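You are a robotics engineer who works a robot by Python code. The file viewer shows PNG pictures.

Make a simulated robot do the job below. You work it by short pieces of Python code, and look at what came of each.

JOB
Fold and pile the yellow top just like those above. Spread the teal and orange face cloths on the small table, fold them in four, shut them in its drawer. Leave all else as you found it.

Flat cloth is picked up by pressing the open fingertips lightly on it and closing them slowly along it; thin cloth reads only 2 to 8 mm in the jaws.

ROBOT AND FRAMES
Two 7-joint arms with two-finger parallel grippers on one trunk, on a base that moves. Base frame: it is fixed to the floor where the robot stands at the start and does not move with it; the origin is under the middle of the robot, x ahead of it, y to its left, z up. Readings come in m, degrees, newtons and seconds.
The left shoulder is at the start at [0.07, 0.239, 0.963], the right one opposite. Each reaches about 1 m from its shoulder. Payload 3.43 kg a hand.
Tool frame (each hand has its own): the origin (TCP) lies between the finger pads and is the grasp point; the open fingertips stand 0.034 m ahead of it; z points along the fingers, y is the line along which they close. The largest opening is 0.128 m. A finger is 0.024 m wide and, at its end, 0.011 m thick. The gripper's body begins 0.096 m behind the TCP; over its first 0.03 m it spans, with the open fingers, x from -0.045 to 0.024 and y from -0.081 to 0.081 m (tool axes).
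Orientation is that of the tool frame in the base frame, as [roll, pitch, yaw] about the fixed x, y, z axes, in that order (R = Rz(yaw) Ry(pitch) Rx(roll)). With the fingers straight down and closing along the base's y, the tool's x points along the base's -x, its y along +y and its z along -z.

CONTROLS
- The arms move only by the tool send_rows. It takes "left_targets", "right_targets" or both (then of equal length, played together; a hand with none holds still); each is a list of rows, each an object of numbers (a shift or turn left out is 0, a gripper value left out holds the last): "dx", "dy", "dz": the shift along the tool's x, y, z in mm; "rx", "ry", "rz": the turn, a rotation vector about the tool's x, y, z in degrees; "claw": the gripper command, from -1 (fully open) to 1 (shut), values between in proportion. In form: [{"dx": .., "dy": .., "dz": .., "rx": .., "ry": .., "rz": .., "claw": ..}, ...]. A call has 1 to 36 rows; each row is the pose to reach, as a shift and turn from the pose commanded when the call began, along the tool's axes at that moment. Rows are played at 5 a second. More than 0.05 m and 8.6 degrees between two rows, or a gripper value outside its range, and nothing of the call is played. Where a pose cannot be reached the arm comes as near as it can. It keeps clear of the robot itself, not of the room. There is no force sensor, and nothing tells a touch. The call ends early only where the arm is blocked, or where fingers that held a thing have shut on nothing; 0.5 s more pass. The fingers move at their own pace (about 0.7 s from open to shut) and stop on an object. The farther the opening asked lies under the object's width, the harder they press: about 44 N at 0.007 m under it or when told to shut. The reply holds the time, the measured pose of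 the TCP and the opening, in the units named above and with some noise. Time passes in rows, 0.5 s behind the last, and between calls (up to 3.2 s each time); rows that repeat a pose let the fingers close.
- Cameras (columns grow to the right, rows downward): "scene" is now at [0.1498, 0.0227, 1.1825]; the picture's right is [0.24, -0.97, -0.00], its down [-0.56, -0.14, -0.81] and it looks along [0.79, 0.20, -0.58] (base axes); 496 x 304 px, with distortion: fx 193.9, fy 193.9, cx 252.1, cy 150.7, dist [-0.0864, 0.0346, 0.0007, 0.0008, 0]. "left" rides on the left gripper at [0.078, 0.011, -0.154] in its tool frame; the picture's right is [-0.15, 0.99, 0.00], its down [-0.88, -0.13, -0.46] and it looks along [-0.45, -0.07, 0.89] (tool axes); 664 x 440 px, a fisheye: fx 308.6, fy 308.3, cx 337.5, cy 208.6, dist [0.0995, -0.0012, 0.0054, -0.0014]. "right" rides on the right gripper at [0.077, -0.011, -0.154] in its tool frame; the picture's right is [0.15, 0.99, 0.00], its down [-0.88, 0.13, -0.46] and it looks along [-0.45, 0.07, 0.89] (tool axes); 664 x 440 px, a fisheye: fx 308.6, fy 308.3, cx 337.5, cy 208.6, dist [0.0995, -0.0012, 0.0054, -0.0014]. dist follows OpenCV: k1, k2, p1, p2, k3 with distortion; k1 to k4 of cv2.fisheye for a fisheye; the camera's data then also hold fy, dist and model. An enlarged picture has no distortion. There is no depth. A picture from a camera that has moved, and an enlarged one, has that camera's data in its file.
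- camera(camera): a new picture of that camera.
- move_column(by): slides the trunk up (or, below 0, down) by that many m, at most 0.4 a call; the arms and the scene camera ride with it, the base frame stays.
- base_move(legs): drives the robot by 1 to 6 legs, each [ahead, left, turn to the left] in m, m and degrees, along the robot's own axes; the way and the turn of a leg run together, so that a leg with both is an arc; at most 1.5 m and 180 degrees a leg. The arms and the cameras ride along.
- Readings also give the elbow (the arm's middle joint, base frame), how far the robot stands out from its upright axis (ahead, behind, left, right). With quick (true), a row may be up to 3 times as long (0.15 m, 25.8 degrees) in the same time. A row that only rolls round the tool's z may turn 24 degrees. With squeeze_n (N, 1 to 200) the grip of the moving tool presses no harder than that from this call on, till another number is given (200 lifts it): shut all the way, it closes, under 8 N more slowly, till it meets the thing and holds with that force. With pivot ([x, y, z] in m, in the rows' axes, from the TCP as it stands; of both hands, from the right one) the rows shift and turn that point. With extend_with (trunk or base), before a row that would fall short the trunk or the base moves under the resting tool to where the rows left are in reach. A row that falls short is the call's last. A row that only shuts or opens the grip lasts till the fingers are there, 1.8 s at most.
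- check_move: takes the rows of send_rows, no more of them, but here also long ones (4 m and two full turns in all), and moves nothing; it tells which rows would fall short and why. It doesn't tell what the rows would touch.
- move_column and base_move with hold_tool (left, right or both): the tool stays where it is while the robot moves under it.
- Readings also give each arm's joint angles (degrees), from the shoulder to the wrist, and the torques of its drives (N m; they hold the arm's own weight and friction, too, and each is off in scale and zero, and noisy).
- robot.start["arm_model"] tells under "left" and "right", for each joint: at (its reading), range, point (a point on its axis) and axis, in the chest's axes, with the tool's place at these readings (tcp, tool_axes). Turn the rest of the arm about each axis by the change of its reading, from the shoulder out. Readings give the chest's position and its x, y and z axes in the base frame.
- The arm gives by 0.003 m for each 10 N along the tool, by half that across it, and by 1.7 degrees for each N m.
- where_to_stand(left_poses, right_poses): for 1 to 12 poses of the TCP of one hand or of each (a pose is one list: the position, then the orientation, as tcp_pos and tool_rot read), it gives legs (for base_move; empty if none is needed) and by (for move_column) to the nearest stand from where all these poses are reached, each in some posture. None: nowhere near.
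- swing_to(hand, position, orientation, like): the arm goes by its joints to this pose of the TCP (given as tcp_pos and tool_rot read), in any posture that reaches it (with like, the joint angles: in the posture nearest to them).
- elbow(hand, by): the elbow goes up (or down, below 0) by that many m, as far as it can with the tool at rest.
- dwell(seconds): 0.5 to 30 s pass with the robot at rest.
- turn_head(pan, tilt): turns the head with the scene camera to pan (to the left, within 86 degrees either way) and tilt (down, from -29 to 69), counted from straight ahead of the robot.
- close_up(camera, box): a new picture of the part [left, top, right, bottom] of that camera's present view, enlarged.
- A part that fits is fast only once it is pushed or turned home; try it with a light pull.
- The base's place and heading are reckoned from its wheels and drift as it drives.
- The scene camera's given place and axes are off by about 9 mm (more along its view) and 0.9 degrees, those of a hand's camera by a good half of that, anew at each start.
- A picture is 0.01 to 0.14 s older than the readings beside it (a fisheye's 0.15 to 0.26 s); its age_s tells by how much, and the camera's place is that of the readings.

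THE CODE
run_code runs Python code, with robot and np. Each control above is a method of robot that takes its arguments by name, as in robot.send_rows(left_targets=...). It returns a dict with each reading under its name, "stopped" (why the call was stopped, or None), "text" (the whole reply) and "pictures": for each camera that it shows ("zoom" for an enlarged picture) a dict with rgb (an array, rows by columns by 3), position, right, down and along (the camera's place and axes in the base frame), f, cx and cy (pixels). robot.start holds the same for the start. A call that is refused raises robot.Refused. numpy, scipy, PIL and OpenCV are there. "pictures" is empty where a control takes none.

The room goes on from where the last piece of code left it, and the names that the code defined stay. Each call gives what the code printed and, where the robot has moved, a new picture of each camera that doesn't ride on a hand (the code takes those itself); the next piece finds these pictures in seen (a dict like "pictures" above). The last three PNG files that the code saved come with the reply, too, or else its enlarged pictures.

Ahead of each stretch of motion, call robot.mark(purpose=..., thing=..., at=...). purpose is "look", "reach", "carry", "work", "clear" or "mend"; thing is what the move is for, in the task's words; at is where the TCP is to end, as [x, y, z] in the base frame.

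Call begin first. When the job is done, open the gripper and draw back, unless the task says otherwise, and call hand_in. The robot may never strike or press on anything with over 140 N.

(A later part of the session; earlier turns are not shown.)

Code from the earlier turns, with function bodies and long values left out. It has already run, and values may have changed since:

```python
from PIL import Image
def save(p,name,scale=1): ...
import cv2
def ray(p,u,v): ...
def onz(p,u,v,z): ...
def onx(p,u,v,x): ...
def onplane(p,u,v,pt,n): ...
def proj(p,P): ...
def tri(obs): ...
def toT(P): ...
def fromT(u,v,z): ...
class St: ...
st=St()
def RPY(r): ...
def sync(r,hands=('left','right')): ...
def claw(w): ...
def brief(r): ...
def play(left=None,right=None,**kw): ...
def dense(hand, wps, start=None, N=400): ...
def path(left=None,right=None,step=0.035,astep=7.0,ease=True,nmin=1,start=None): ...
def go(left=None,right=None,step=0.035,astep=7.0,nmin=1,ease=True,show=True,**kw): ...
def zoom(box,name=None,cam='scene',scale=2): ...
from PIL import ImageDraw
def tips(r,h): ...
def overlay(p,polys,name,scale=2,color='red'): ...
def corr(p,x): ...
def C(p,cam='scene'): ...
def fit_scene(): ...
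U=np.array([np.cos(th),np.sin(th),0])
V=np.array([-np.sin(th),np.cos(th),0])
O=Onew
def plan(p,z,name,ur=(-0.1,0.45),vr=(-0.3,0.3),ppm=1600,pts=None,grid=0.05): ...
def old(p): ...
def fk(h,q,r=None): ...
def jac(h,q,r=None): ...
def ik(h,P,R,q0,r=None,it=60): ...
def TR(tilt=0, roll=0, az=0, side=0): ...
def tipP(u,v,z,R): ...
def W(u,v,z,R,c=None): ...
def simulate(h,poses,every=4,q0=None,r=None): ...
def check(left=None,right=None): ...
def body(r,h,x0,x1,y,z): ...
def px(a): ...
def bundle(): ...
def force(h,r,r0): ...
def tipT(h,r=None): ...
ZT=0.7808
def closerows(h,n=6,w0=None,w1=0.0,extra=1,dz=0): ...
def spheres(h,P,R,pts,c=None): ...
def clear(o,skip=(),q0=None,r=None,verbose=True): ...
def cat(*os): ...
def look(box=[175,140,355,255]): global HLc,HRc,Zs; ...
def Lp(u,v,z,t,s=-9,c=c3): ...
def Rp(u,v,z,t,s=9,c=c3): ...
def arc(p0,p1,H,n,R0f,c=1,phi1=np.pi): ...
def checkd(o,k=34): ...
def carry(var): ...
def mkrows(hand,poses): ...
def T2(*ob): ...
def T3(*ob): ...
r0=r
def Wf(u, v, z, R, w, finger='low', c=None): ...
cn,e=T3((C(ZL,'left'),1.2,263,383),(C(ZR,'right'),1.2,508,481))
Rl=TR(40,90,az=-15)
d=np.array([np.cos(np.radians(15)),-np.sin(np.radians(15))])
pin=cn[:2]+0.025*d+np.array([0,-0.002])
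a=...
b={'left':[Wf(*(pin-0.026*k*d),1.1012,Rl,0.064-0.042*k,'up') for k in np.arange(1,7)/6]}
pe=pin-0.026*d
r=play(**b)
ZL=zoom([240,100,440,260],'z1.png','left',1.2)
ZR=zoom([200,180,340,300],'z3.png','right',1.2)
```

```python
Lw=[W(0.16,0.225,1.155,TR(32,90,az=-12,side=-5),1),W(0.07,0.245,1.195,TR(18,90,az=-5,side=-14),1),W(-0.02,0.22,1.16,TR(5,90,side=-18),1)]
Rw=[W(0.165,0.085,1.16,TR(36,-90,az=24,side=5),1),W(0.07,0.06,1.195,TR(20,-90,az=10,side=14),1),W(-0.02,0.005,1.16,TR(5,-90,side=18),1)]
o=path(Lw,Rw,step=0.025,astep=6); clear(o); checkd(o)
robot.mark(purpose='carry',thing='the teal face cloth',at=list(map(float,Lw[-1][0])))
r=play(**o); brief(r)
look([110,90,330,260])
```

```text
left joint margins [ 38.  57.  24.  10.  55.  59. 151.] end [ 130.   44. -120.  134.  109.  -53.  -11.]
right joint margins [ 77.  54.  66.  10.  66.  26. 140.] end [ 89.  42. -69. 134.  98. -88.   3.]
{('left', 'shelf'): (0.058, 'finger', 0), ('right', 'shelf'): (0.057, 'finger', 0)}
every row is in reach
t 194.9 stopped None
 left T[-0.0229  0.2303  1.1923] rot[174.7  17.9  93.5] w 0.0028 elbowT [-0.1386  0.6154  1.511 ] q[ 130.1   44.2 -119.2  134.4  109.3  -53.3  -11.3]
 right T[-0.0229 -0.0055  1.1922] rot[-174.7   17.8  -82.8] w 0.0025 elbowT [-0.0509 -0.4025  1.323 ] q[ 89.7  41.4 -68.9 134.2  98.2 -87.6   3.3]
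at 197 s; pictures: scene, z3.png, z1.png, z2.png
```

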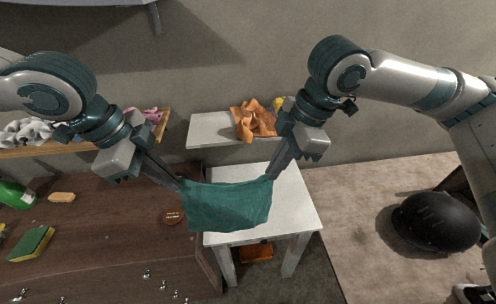

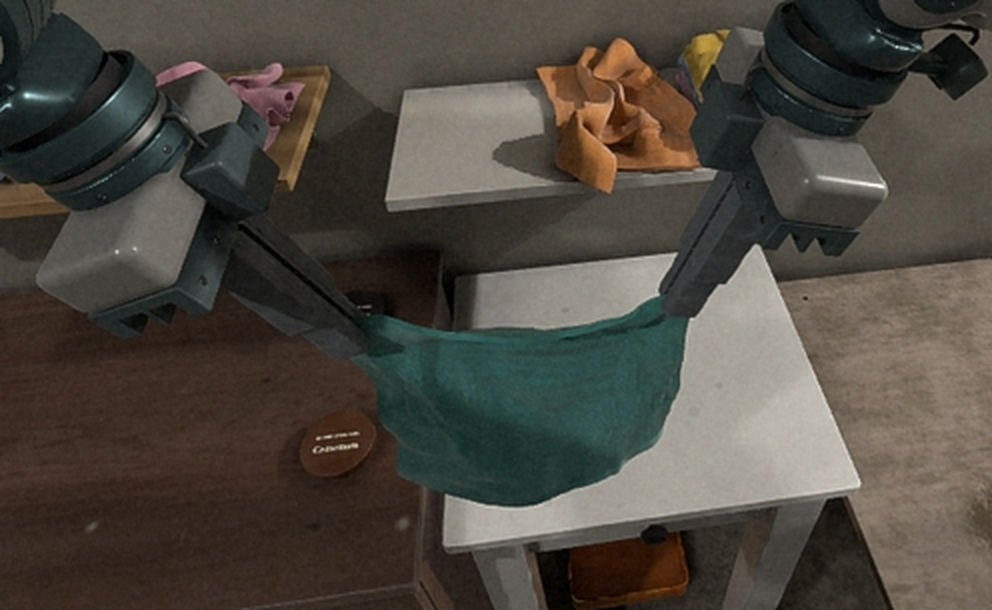

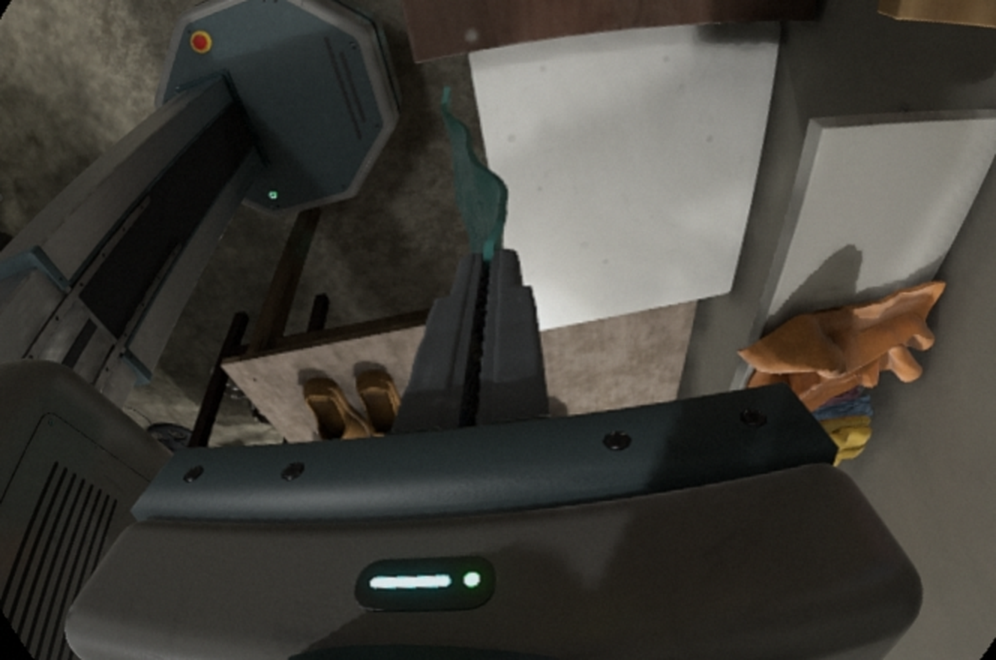

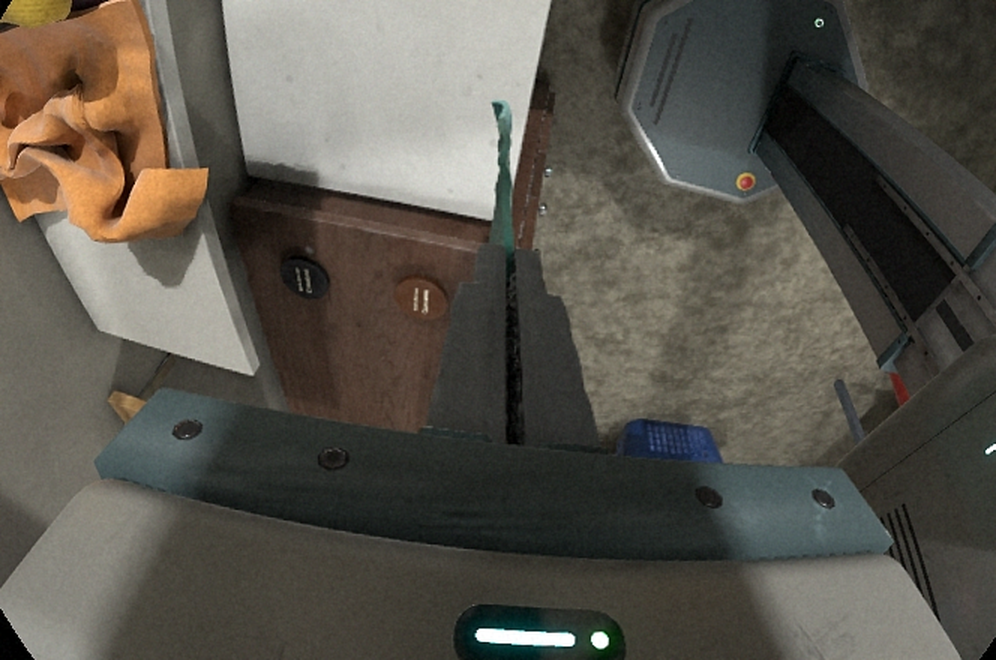

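```python
def front(p,u0,name,vr=(-0.1,0.3),zr=(0.82,1.24),ppm=2000):
    H=int((zr[1]-zr[0])*ppm);Wd=int((vr[1]-vr[0])*ppm)
    zz=zr[1]-(np.arange(H)+.5)/ppm; vv=vr[1]-(np.arange(Wd)+.5)/ppm
    P=O+u0*U+vv[None,:,None]*V+zz[:,None,None]*np.array([0,0,1.])
    q=proj(p,P.reshape(-1,3)).reshape(H,Wd,2).astype(np.float32)
    im=Image.fromarray(cv2.remap(p['rgb'],q[...,0],q[...,1],cv2.INTER_CUBIC)); d=ImageDraw.Draw(im,'RGBA')
    for g in np.arange(np.ceil(zr[0]/.05)*.05,zr[1],.05):
        y=(zr[1]-g)*ppm; d.line([(0,y),(Wd,y)],fill=(255,255,0,70)); d.text((2,y-11),'%.2f'%g,fill=(255,0,0,255))
    for g in np.arange(np.ceil(vr[0]/.05)*.05,vr[1],.05):
        x=(vr[1]-g)*ppm; d.line([(x,0),(x,H)],fill=(255,255,0,70)); d.text((x+2,2),'%.2f'%g,fill=(255,0,0,255))
    im.save(name)
Zs=zoom([160,160,290,245],'z2.png'); front(C(Zs),-0.02,'z1.png')
```

```text
at 199 s; pictures: z2.png, z1.png
```

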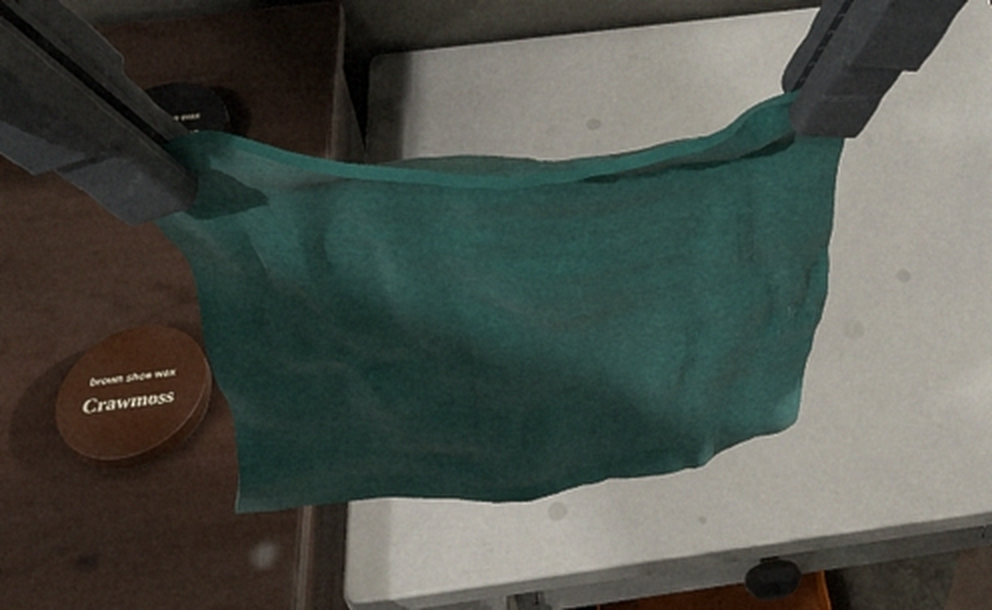

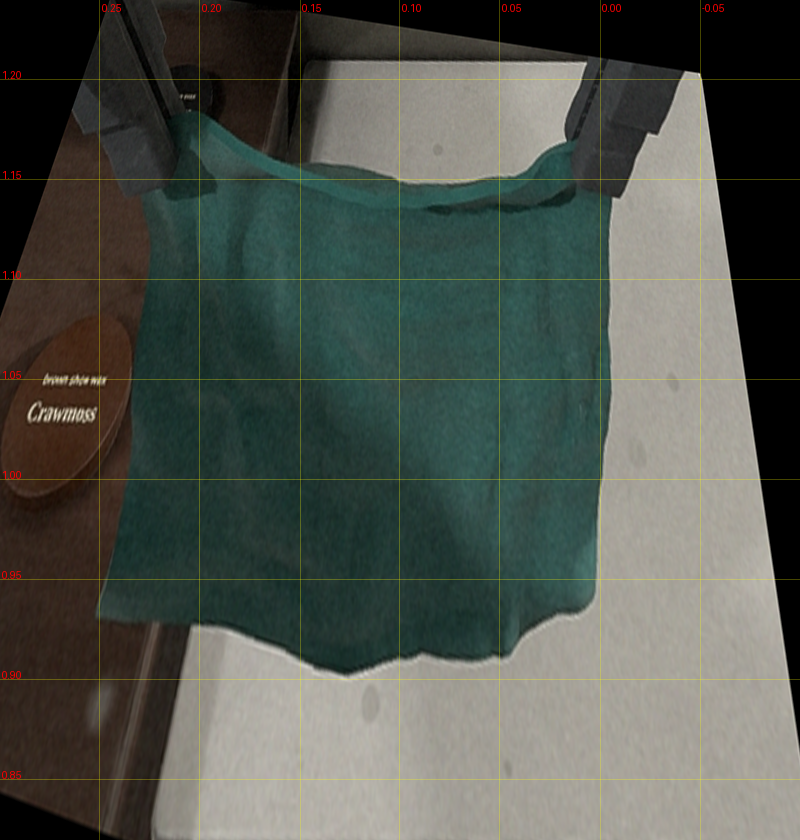

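```python
wp=[(-0.03,1.07,5,0.205,-0.015),(-0.025,0.99,8,0.188,-0.035),(0.06,0.95,17,0.187,-0.036),(0.15,0.875,27,0.187,-0.036),(0.21,0.825,29,0.187,-0.036),(0.235,0.803,28,0.187,-0.036)]
Lw=[W(u,vl,z,TR(t,90,side=-16),1) for u,z,t,vl,vr in wp]; Rw=[W(u,vr,z,TR(t,-90,side=16),1) for u,z,t,vl,vr in wp]
o=path(Lw,Rw,step=0.025,astep=6); clear(o); checkd(o)
robot.mark(purpose='work',thing='spread the teal face cloth on the table',at=list(map(float,Lw[-1][0])))
r=play(**o); brief(r)
look([175,140,355,255])
```

```text
left joint margins [ 41.  46.  16.   6.  57.  63. 152.] end [  86.   23. -131.   91.   40.  -29.   13.]
right joint margins [ 82.  60.  61.   5.  67.  28. 146.] end [ 59.  37. -86.  93.  45. -49. -26.]
{('left', 'shelf'): (0.035, 'wrist', 21), ('left', 'dresser'): (0.025, 'body', 21), ('left', 'tin'): (0.039, 'body', 21), ('left', 'shelfL'): (0.038, 'fore', 21), ('right', 'shelf'): (0.033, 'wrist', 21)}
every row is in reach
t 204.1 stopped None
 left T[0.2197 0.1957 0.8322] rot[151.1  14.3  87.7] w 0.0028 elbowT [-0.0043  0.4971  1.25  ] q[  83.7   25.3 -126.6   92.1   40.8  -31.9    8.4]
 right T[ 0.2191 -0.0468  0.8316] rot[-151.1   14.3  -77. ] w 0.0025 elbowT [-0.0826 -0.3754  1.127 ] q[ 58.7  37.2 -86.3  93.6  44.7 -49.1 -25.8]
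at 204 s; pictures: scene, z3.png, z1.png, z2.png
```

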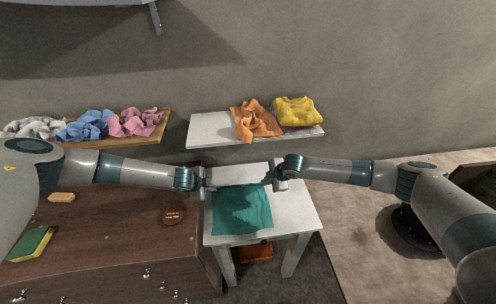

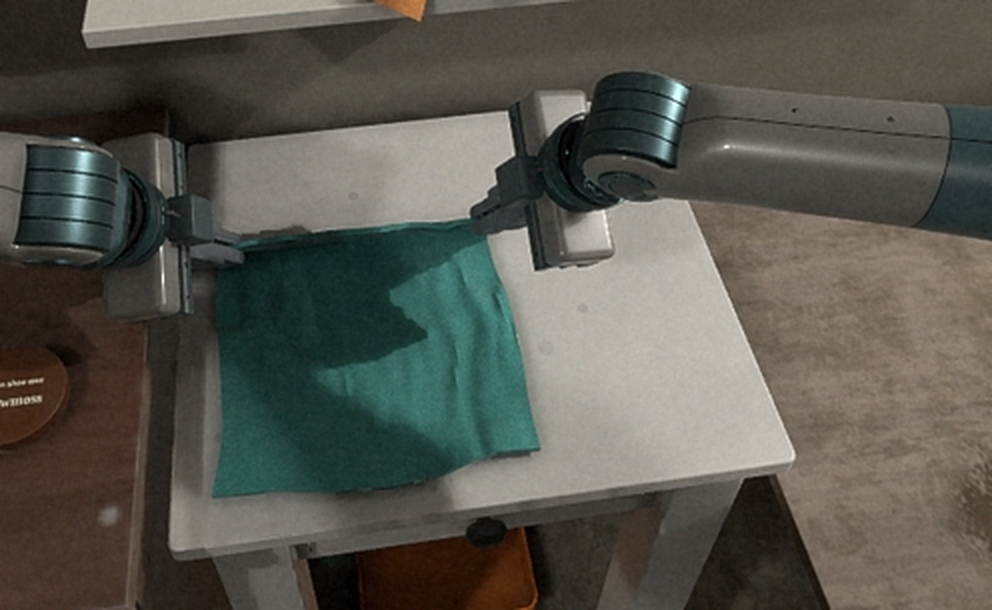

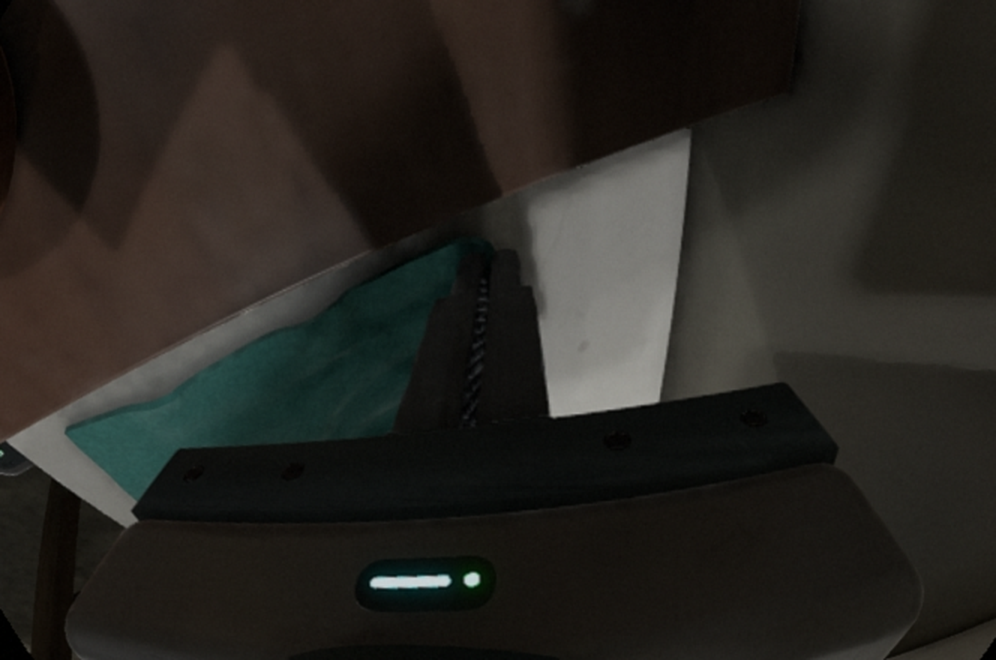

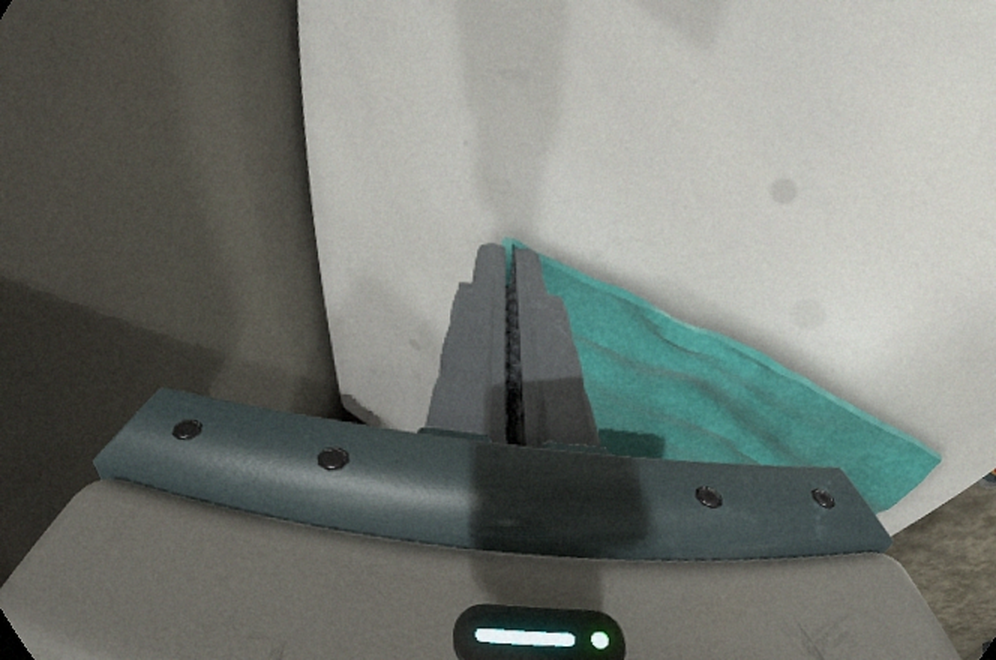

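```python
c20=claw(0.02)
def release_far(u0,vl,vr,z0=0.795,zs=0.80,sl=-16,sr=16,t0=29,t1=36,du=0.05,spread=0.003):
    a={'left':[W(u0,vl,z0+0.003,TR(t0,90,side=sl),1),W(u0,vl,z0,TR(t0,90,side=sl),1),W(u0+0.003,vl,z0+0.002,TR(t0+1,90,side=sl),c20),W(u0+0.008,vl,zs,TR(t0+2,90,side=sl),c20)],
       'right':[W(u0,vr,z0+0.003,TR(t0,-90,side=sr),1),W(u0,vr,z0,TR(t0,-90,side=sr),1),W(u0+0.003,vr,z0+0.002,TR(t0+1,-90,side=sr),c20),W(u0+0.008,vr,zs,TR(t0+2,-90,side=sr),c20)]}
    b=path([W(u0+du,vl+spread,zs+0.001,TR(t1,90,side=sl),c20),W(u0+du+0.012,vl+spread,zs+0.018,TR(t1+4,90,side=sl),c20)],[W(u0+du,vr-spread,zs+0.001,TR(t1,-90,side=sr),c20),W(u0+du+0.012,vr-spread,zs+0.018,TR(t1+4,-90,side=sr),c20)],step=0.012,start={h:a[h][-1] for h in a})
    return cat(a,b)
o=release_far(0.238,0.187,-0.036); clear(o)
r=play(**o); brief(r)
look([175,140,355,255]); plan(C(Zs),0.784,'z1.png',ur=(-0.05,0.42),vr=(-0.27,0.27),ppm=2000)
```

```text
left joint margins [ 88.  47.  21.  53. 125.  82. 160.] end [  78.   26. -120.   85.   25.  -33.   12.]
right joint margins [112.  57.  61.  52. 121.  67. 146.] end [ 57.  35. -84.  87.  32. -42. -24.]
{('left', 'shelf'): (0.03, 'wrist', 10), ('left', 'dresser'): (0.008, 'body', 8), ('left', 'tin'): (0.03, 'body', 7), ('left', 'shelfL'): (0.031, 'fore', 10), ('right', 'shelf'): (0.026, 'wrist', 10)}
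t 207.0 stopped None
 left T[0.2791 0.1983 0.8433] rot[138.7  12.3  84.8] w 0.0196 elbowT [-0.0138  0.502   1.214 ] q[  77.8   26.3 -118.7   86.3   24.3  -33.5   11. ]
 right T[ 0.2795 -0.0497  0.8432] rot[-139.    12.1  -74. ] w 0.0196 elbowT [-0.0822 -0.3624  1.113 ] q[ 56.6  35.1 -83.2  87.7  32.2 -42.4 -24.8]
at 207 s; pictures: scene, z3.png, z2.png, z1.png
```

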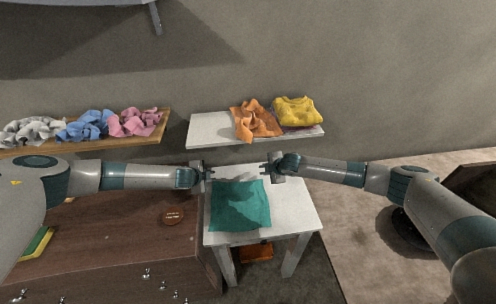

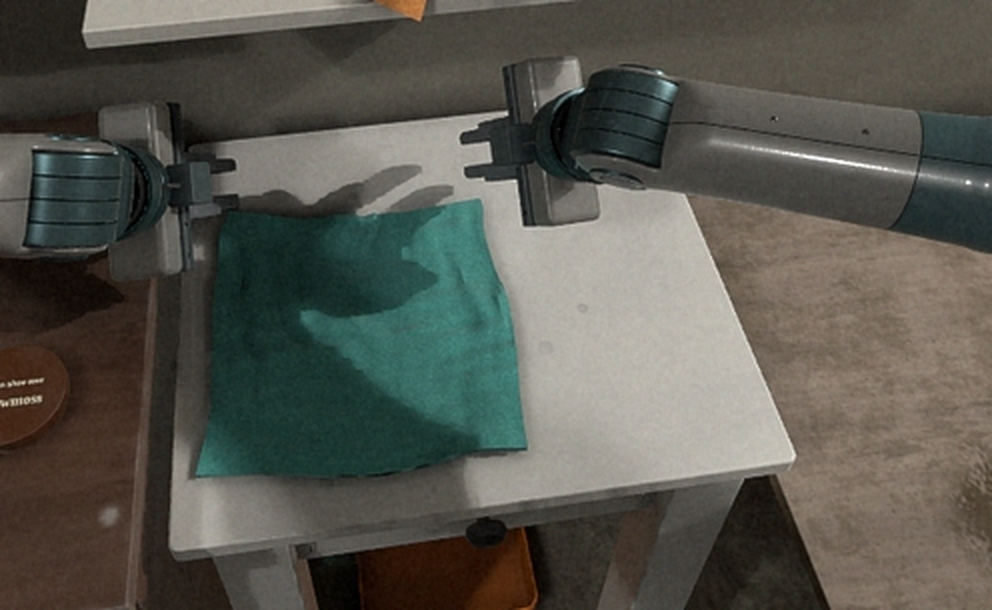

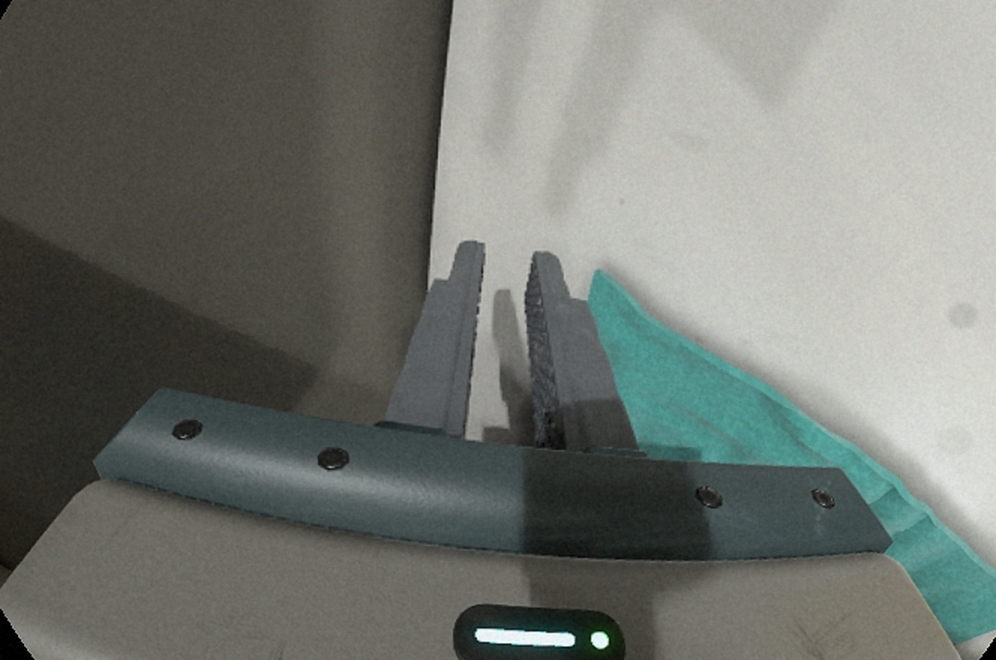

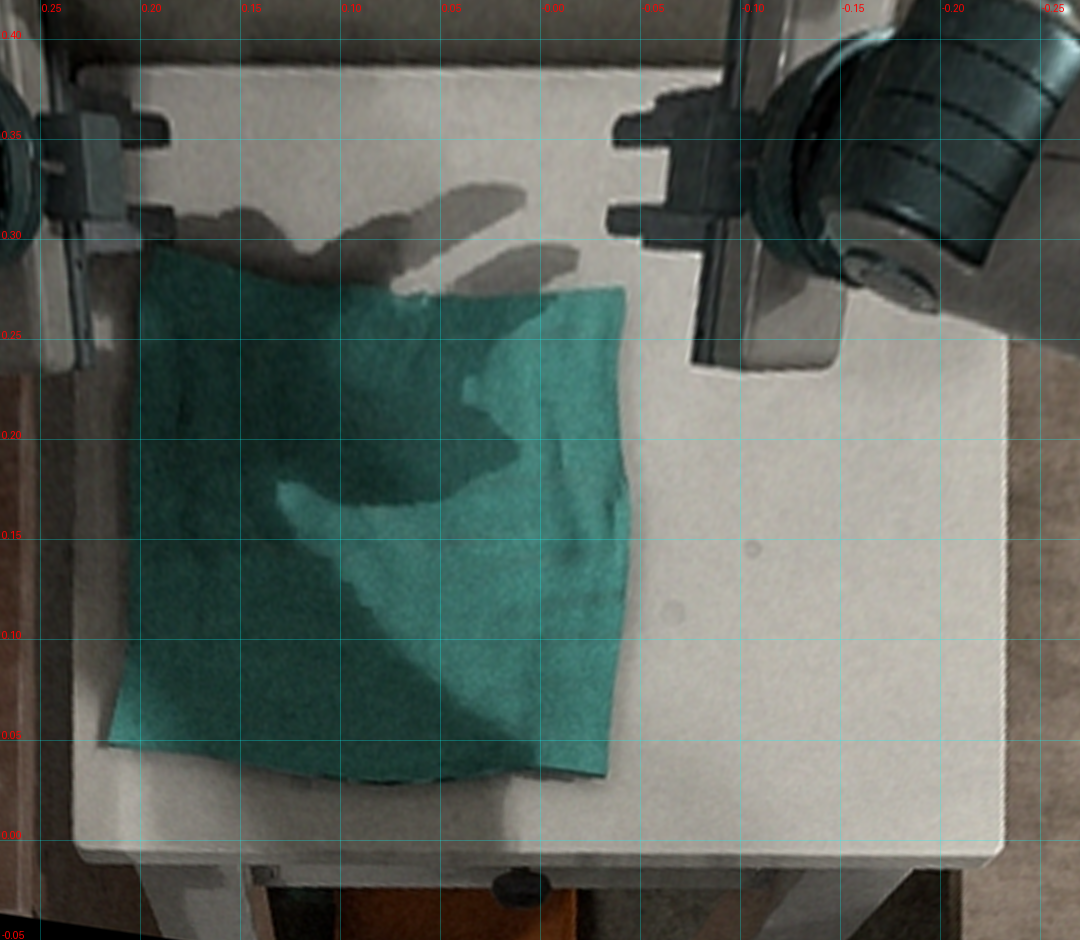

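```python
c28=claw(0.03)
Rh=TR(35,0,side=6); Rs=TR(33,0,side=6)
Lw=[W(0.23,0.18,0.85,TR(40,80,side=-10),c20),W(0.12,0.10,0.865,TR(36,45,side=-4),c28),W(0.062,-0.015,0.825,TR(35,5,side=5),c28),W(0.058,-0.0245,0.80,Rh,c28)]
Rw=[W(0.29,-0.05,0.835,TR(40,-75,side=14),c20),W(0.275,-0.06,0.84,TR(36,-40,side=12),c28),W(0.266,-0.04,0.825,TR(33,-5,side=7),c28),W(0.265,-0.0325,0.80,Rs,c28)]
o=path(Lw,Rw,step=0.03,astep=7.5); clear(o); checkd(o)
```

```text
left joint margins [ 92.  20.  29.  30. 139.  11.  78.] end [  48.   -3.  -93.   95.   13. -102.   94.]
right joint margins [106.  48.  65.  50. 130.  45. 122.] end [ 40.  25. -55.  90.  24. -69.  50.]
{('left', 'shelf'): (0.034, 'wrist', 0), ('left', 'dresser'): (0.024, 'body', 0), ('left', 'tin'): (0.041, 'body', 0), ('left', 'shelfL'): (0.041, 'fore', 0), ('right', 'shelf'): (0.018, 'wrist', 7), ('arms',): (0.037, 'body', 'fore', 15)}
every row is in reach
at 207 s; pictures: scene
```

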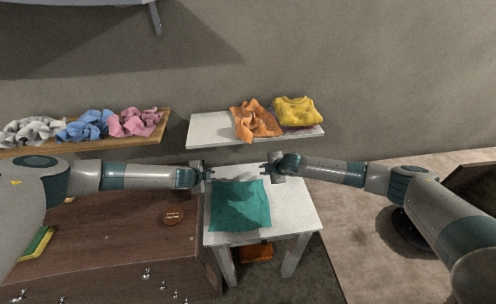

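```python
Rw=[W(0.29,-0.05,0.828,TR(41,-75,side=14),c20),W(0.275,-0.06,0.826,TR(38,-40,side=12),c28),W(0.266,-0.04,0.815,TR(34,-5,side=7),c28),W(0.265,-0.0315,0.80,Rs,c28)]
o=path(Lw,Rw,step=0.03,astep=7.5)
d={'left':[W(0.058,-0.0245,0.793,Rh,c28),W(0.058,-0.0245,0.788,Rh,c28)],'right':[W(0.265,-0.0315,0.793,Rs,c28),W(0.265,-0.0315,0.7877,Rs,c28)]}
robot.mark(purpose='reach',thing='the right edge of the teal face cloth',at=list(map(float,d['right'][-1][0])))
r=play(**cat(o,d)); brief(r); print(tipT('left'),tipT('right'))
zoom([240,110,460,256],'z1.png','left',1); zoom([230,110,450,256],'z2.png','right',1)
```

```text
t 210.9 stopped None
 left T[ 0.0382 -0.0296  0.8169] rot[ 173.8   35.3 -174.6] w 0.0308 elbowT [-0.0839  0.2837  1.023 ] q[  47.5   -2.8  -93.8   93.7   12.8 -101.4   94.8]
 right T[ 0.2467 -0.0369  0.8172] rot[ 173.9   33.1 -174.6] w 0.0294 elbowT [-0.13   -0.2945  1.009 ] q[ 38.1  24.2 -53.8  89.   22.9 -68.4  48.7]
[ 0.0577 -0.0259  0.7893] [ 0.2651 -0.0333  0.7889]
at 211 s; pictures: scene, z1.png, z2.png
```

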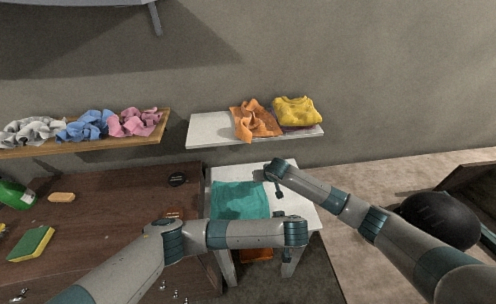

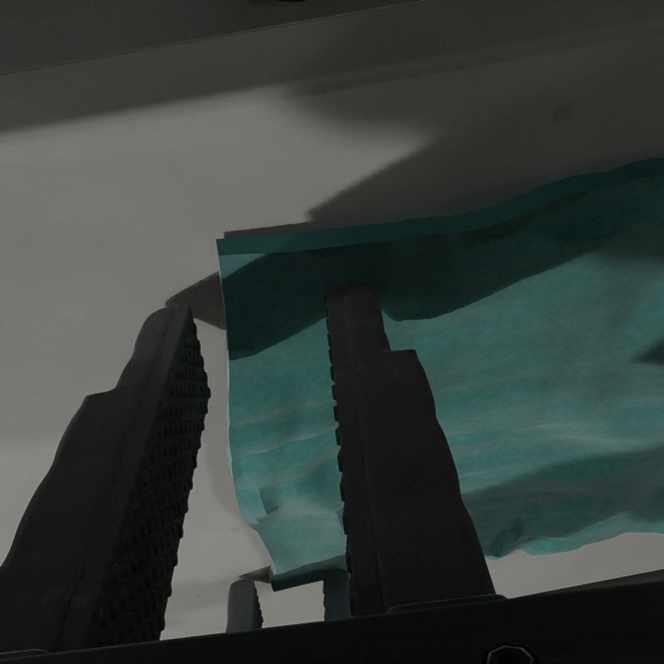

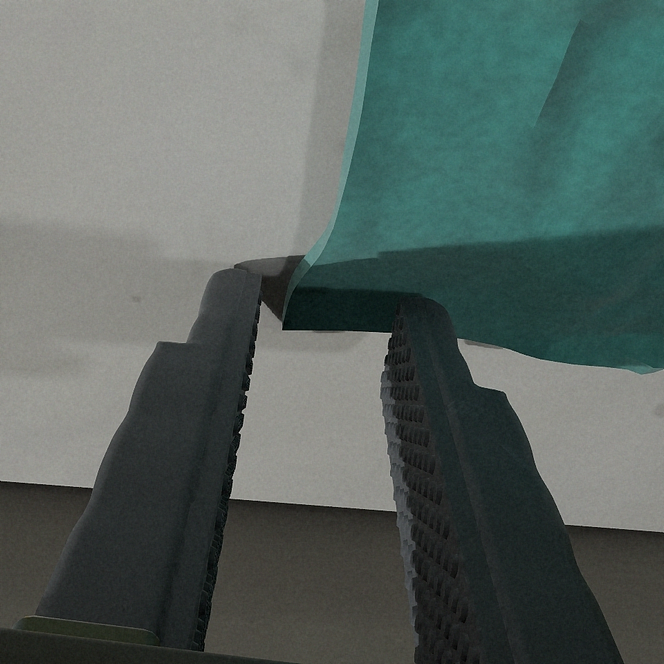

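```python
import inspect
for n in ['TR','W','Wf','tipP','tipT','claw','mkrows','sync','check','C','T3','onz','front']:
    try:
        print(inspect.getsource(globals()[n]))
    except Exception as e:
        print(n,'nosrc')
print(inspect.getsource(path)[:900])
look([185,152,345,252])
```

```text
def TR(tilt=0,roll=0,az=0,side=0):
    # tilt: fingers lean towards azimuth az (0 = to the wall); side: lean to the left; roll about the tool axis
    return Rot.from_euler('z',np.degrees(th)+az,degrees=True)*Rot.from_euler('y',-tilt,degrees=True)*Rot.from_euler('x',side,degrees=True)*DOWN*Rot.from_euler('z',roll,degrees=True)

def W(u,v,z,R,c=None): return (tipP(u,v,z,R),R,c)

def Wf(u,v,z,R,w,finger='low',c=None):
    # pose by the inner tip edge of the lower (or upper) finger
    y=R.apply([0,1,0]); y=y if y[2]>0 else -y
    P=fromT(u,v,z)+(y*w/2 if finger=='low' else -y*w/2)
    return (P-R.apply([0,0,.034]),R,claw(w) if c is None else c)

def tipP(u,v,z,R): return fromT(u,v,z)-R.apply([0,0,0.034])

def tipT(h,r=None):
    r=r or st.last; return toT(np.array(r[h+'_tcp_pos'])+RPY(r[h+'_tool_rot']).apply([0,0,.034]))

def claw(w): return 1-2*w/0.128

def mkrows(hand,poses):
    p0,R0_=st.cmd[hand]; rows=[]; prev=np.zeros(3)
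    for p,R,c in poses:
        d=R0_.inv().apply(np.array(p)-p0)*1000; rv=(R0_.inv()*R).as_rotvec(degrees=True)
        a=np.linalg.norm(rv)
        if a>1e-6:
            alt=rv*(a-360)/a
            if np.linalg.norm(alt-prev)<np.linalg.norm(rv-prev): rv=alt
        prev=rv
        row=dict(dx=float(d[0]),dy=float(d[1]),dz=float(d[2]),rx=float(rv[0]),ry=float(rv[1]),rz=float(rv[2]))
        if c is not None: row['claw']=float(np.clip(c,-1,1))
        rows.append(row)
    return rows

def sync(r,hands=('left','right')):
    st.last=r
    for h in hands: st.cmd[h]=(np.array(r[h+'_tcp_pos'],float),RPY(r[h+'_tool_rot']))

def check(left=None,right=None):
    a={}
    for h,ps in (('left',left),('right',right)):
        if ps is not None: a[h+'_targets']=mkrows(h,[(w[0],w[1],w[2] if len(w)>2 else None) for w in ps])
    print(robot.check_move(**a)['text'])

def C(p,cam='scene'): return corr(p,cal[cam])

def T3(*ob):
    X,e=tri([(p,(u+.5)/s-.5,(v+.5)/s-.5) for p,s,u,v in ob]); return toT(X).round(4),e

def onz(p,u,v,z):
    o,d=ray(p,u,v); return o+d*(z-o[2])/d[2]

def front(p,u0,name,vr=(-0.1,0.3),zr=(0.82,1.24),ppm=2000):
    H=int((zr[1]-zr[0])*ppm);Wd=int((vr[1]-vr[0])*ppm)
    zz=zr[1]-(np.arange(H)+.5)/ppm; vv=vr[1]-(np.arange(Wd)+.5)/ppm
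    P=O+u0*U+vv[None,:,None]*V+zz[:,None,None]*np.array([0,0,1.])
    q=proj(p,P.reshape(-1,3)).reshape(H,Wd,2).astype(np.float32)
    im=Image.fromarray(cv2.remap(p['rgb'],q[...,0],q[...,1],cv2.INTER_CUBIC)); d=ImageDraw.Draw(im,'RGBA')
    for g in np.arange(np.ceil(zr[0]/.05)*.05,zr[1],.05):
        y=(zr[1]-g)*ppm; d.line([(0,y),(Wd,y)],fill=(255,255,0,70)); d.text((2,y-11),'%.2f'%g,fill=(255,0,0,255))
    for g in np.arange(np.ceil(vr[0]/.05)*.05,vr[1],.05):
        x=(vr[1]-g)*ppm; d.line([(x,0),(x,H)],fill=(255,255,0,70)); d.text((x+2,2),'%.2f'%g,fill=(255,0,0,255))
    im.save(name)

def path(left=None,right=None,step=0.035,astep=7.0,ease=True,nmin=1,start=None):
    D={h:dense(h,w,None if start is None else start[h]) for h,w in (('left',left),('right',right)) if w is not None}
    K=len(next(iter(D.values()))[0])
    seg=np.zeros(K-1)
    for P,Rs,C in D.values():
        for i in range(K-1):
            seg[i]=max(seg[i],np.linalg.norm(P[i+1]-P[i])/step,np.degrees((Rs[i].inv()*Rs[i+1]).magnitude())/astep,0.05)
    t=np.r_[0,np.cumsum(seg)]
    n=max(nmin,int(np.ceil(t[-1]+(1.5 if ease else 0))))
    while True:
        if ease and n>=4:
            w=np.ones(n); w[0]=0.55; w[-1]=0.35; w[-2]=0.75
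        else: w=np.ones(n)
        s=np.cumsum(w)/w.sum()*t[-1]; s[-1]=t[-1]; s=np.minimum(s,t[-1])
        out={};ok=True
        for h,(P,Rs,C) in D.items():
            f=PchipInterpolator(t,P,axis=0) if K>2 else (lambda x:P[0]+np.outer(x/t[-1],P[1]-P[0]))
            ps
at 211 s; pictures: z3.png, z1.png, z2.png
```

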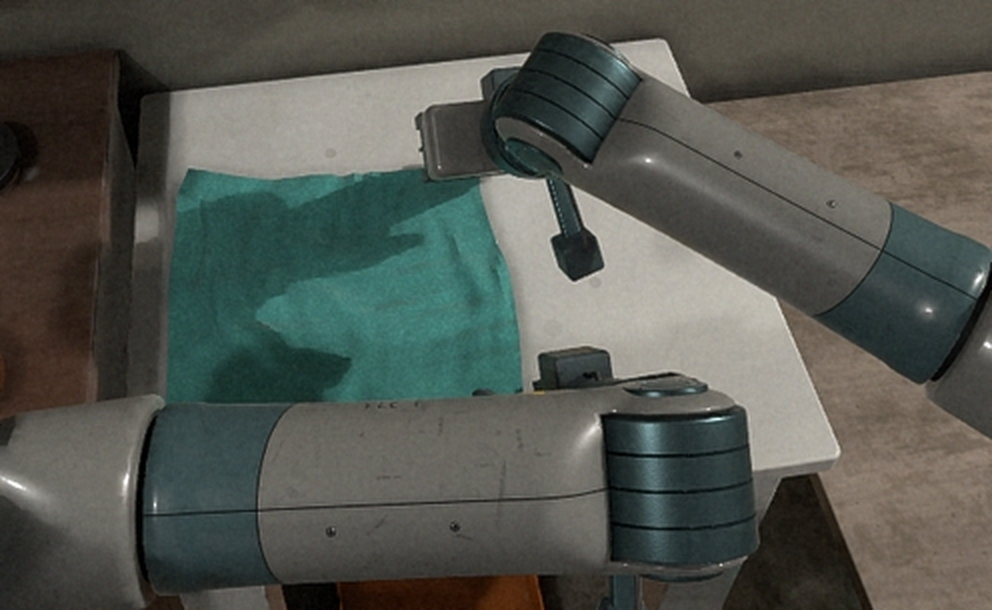

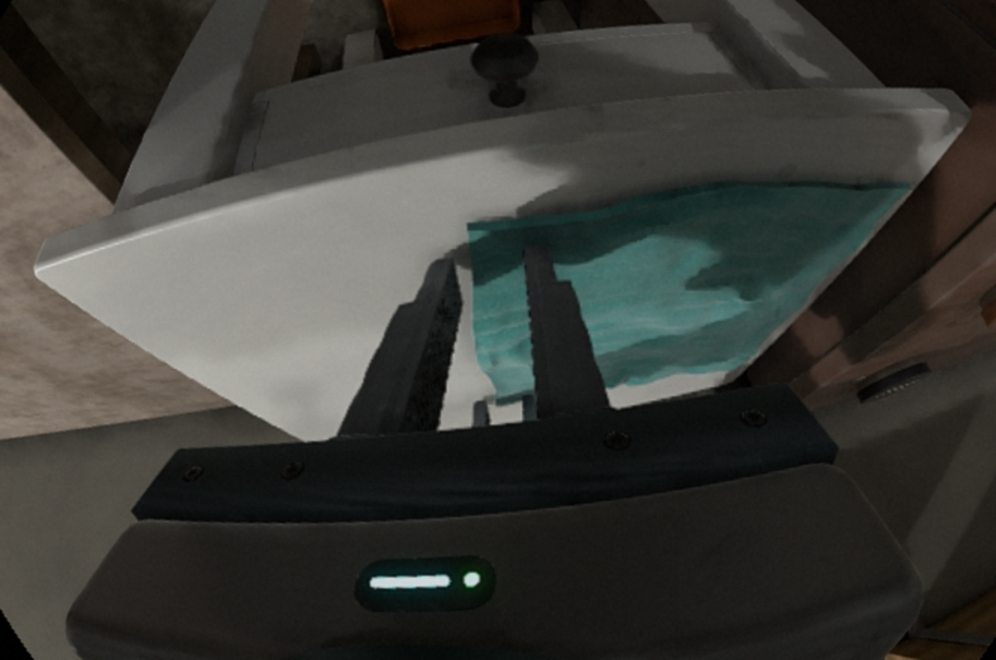

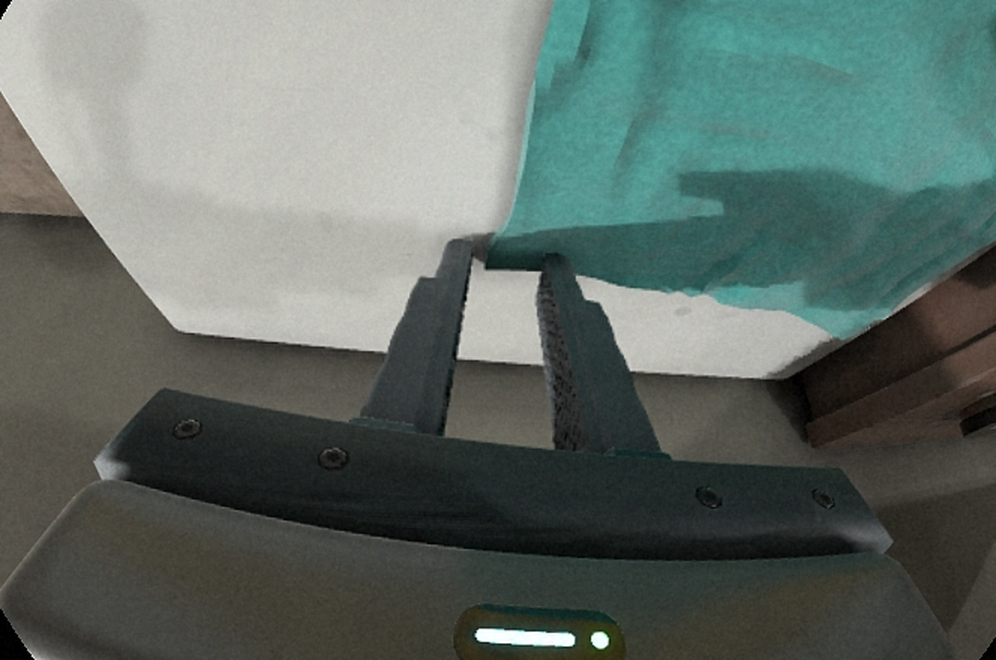

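```python
robot.mark(purpose='reach',thing='teal face cloth, right edge',at=[float(x) for x in st.cmd['right'][0]])
r0=st.last
r=play(left=closerows('left',5,dz=-0.001),right=closerows('right',5,dz=-0.001))
brief(r); print(tipT('left'),tipT('right'))
look([185,152,345,252])
```

```text
t 218.0 stopped None
 left T[ 0.0383 -0.0295  0.8175] rot[ 173.7   35.7 -174.5] w 0.0031 elbowT [-0.085   0.2828  1.023 ] q[  47.4   -2.9  -93.9   93.4   12.3 -101.4   94.9]
 right T[ 0.2456 -0.0356  0.8184] rot[ 174.1   33.3 -174.4] w 0.0025 elbowT [-0.1281 -0.2957  1.011 ] q[ 38.5  24.4 -54.7  89.1  22.8 -68.2  49.5]
[ 0.058  -0.0258  0.7901] [ 0.2641 -0.0321  0.7901]
at 218 s; pictures: scene, z3.png, z1.png, z2.png
```

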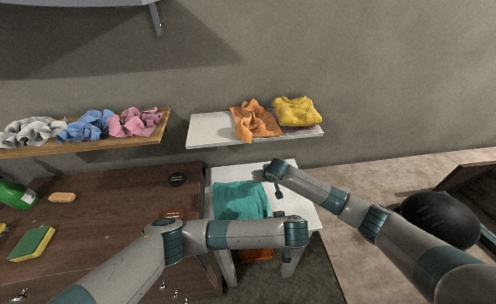

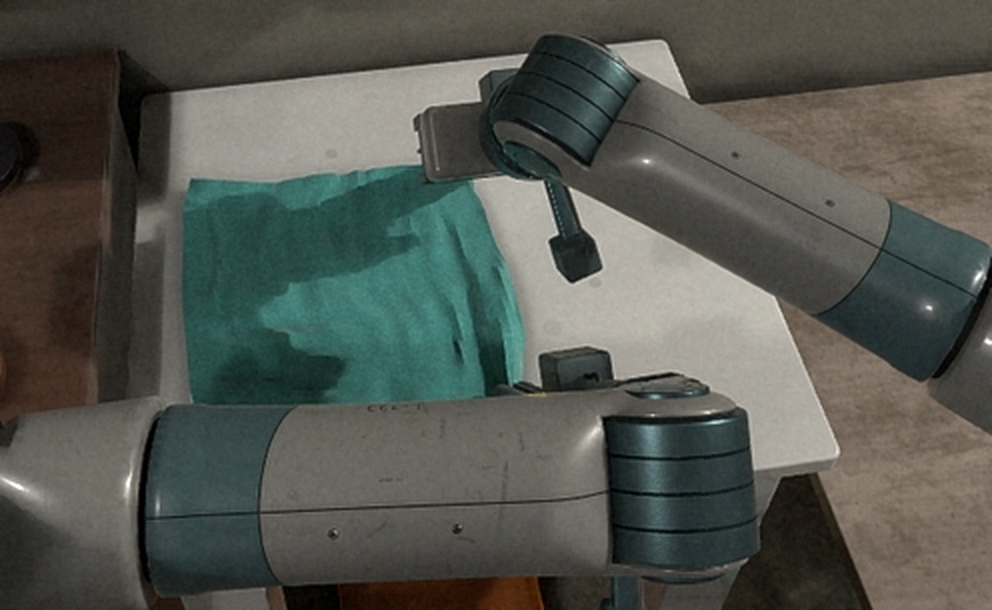

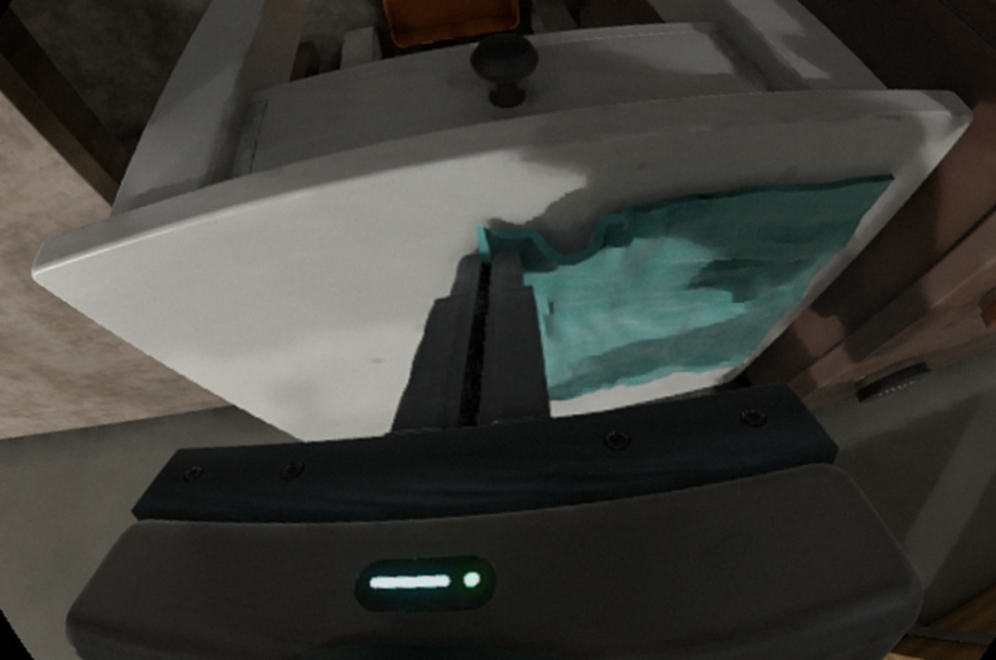

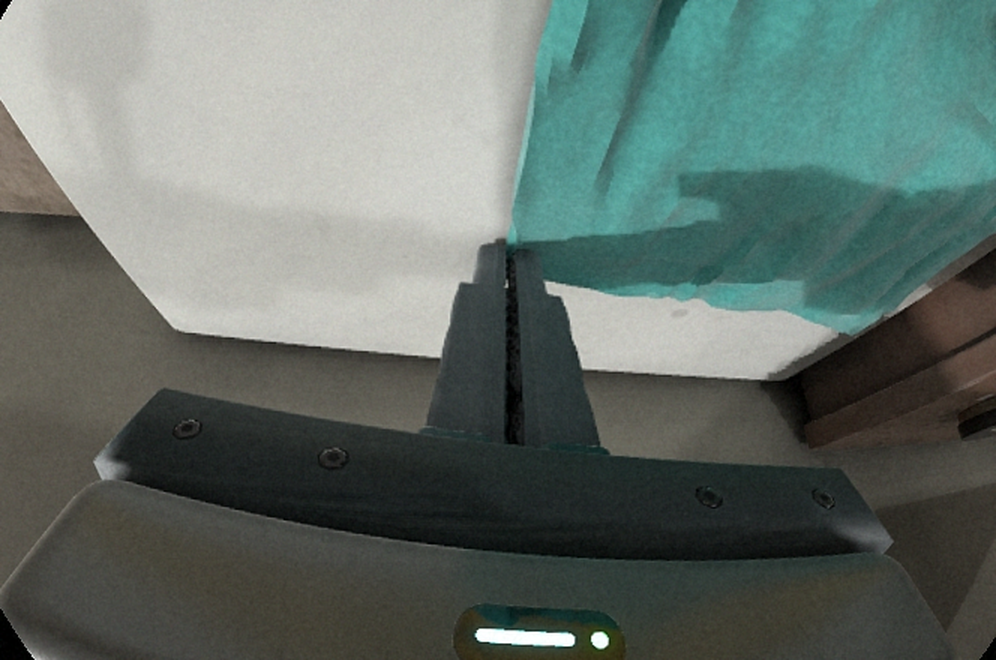

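```python
plan(C(Zs),ZT+0.003,'p1.png',ur=(-0.02,0.4),vr=(-0.1,0.26),ppm=2000)
plan(C(HLc,'left'),ZT+0.003,'p2.png',ur=(-0.02,0.4),vr=(-0.1,0.26),ppm=2000)
plan(C(HRc,'right'),ZT+0.003,'p3.png',ur=(-0.02,0.4),vr=(-0.1,0.26),ppm=2000)
```

```text
at 218 s; pictures: p1.png, p2.png, p3.png
```

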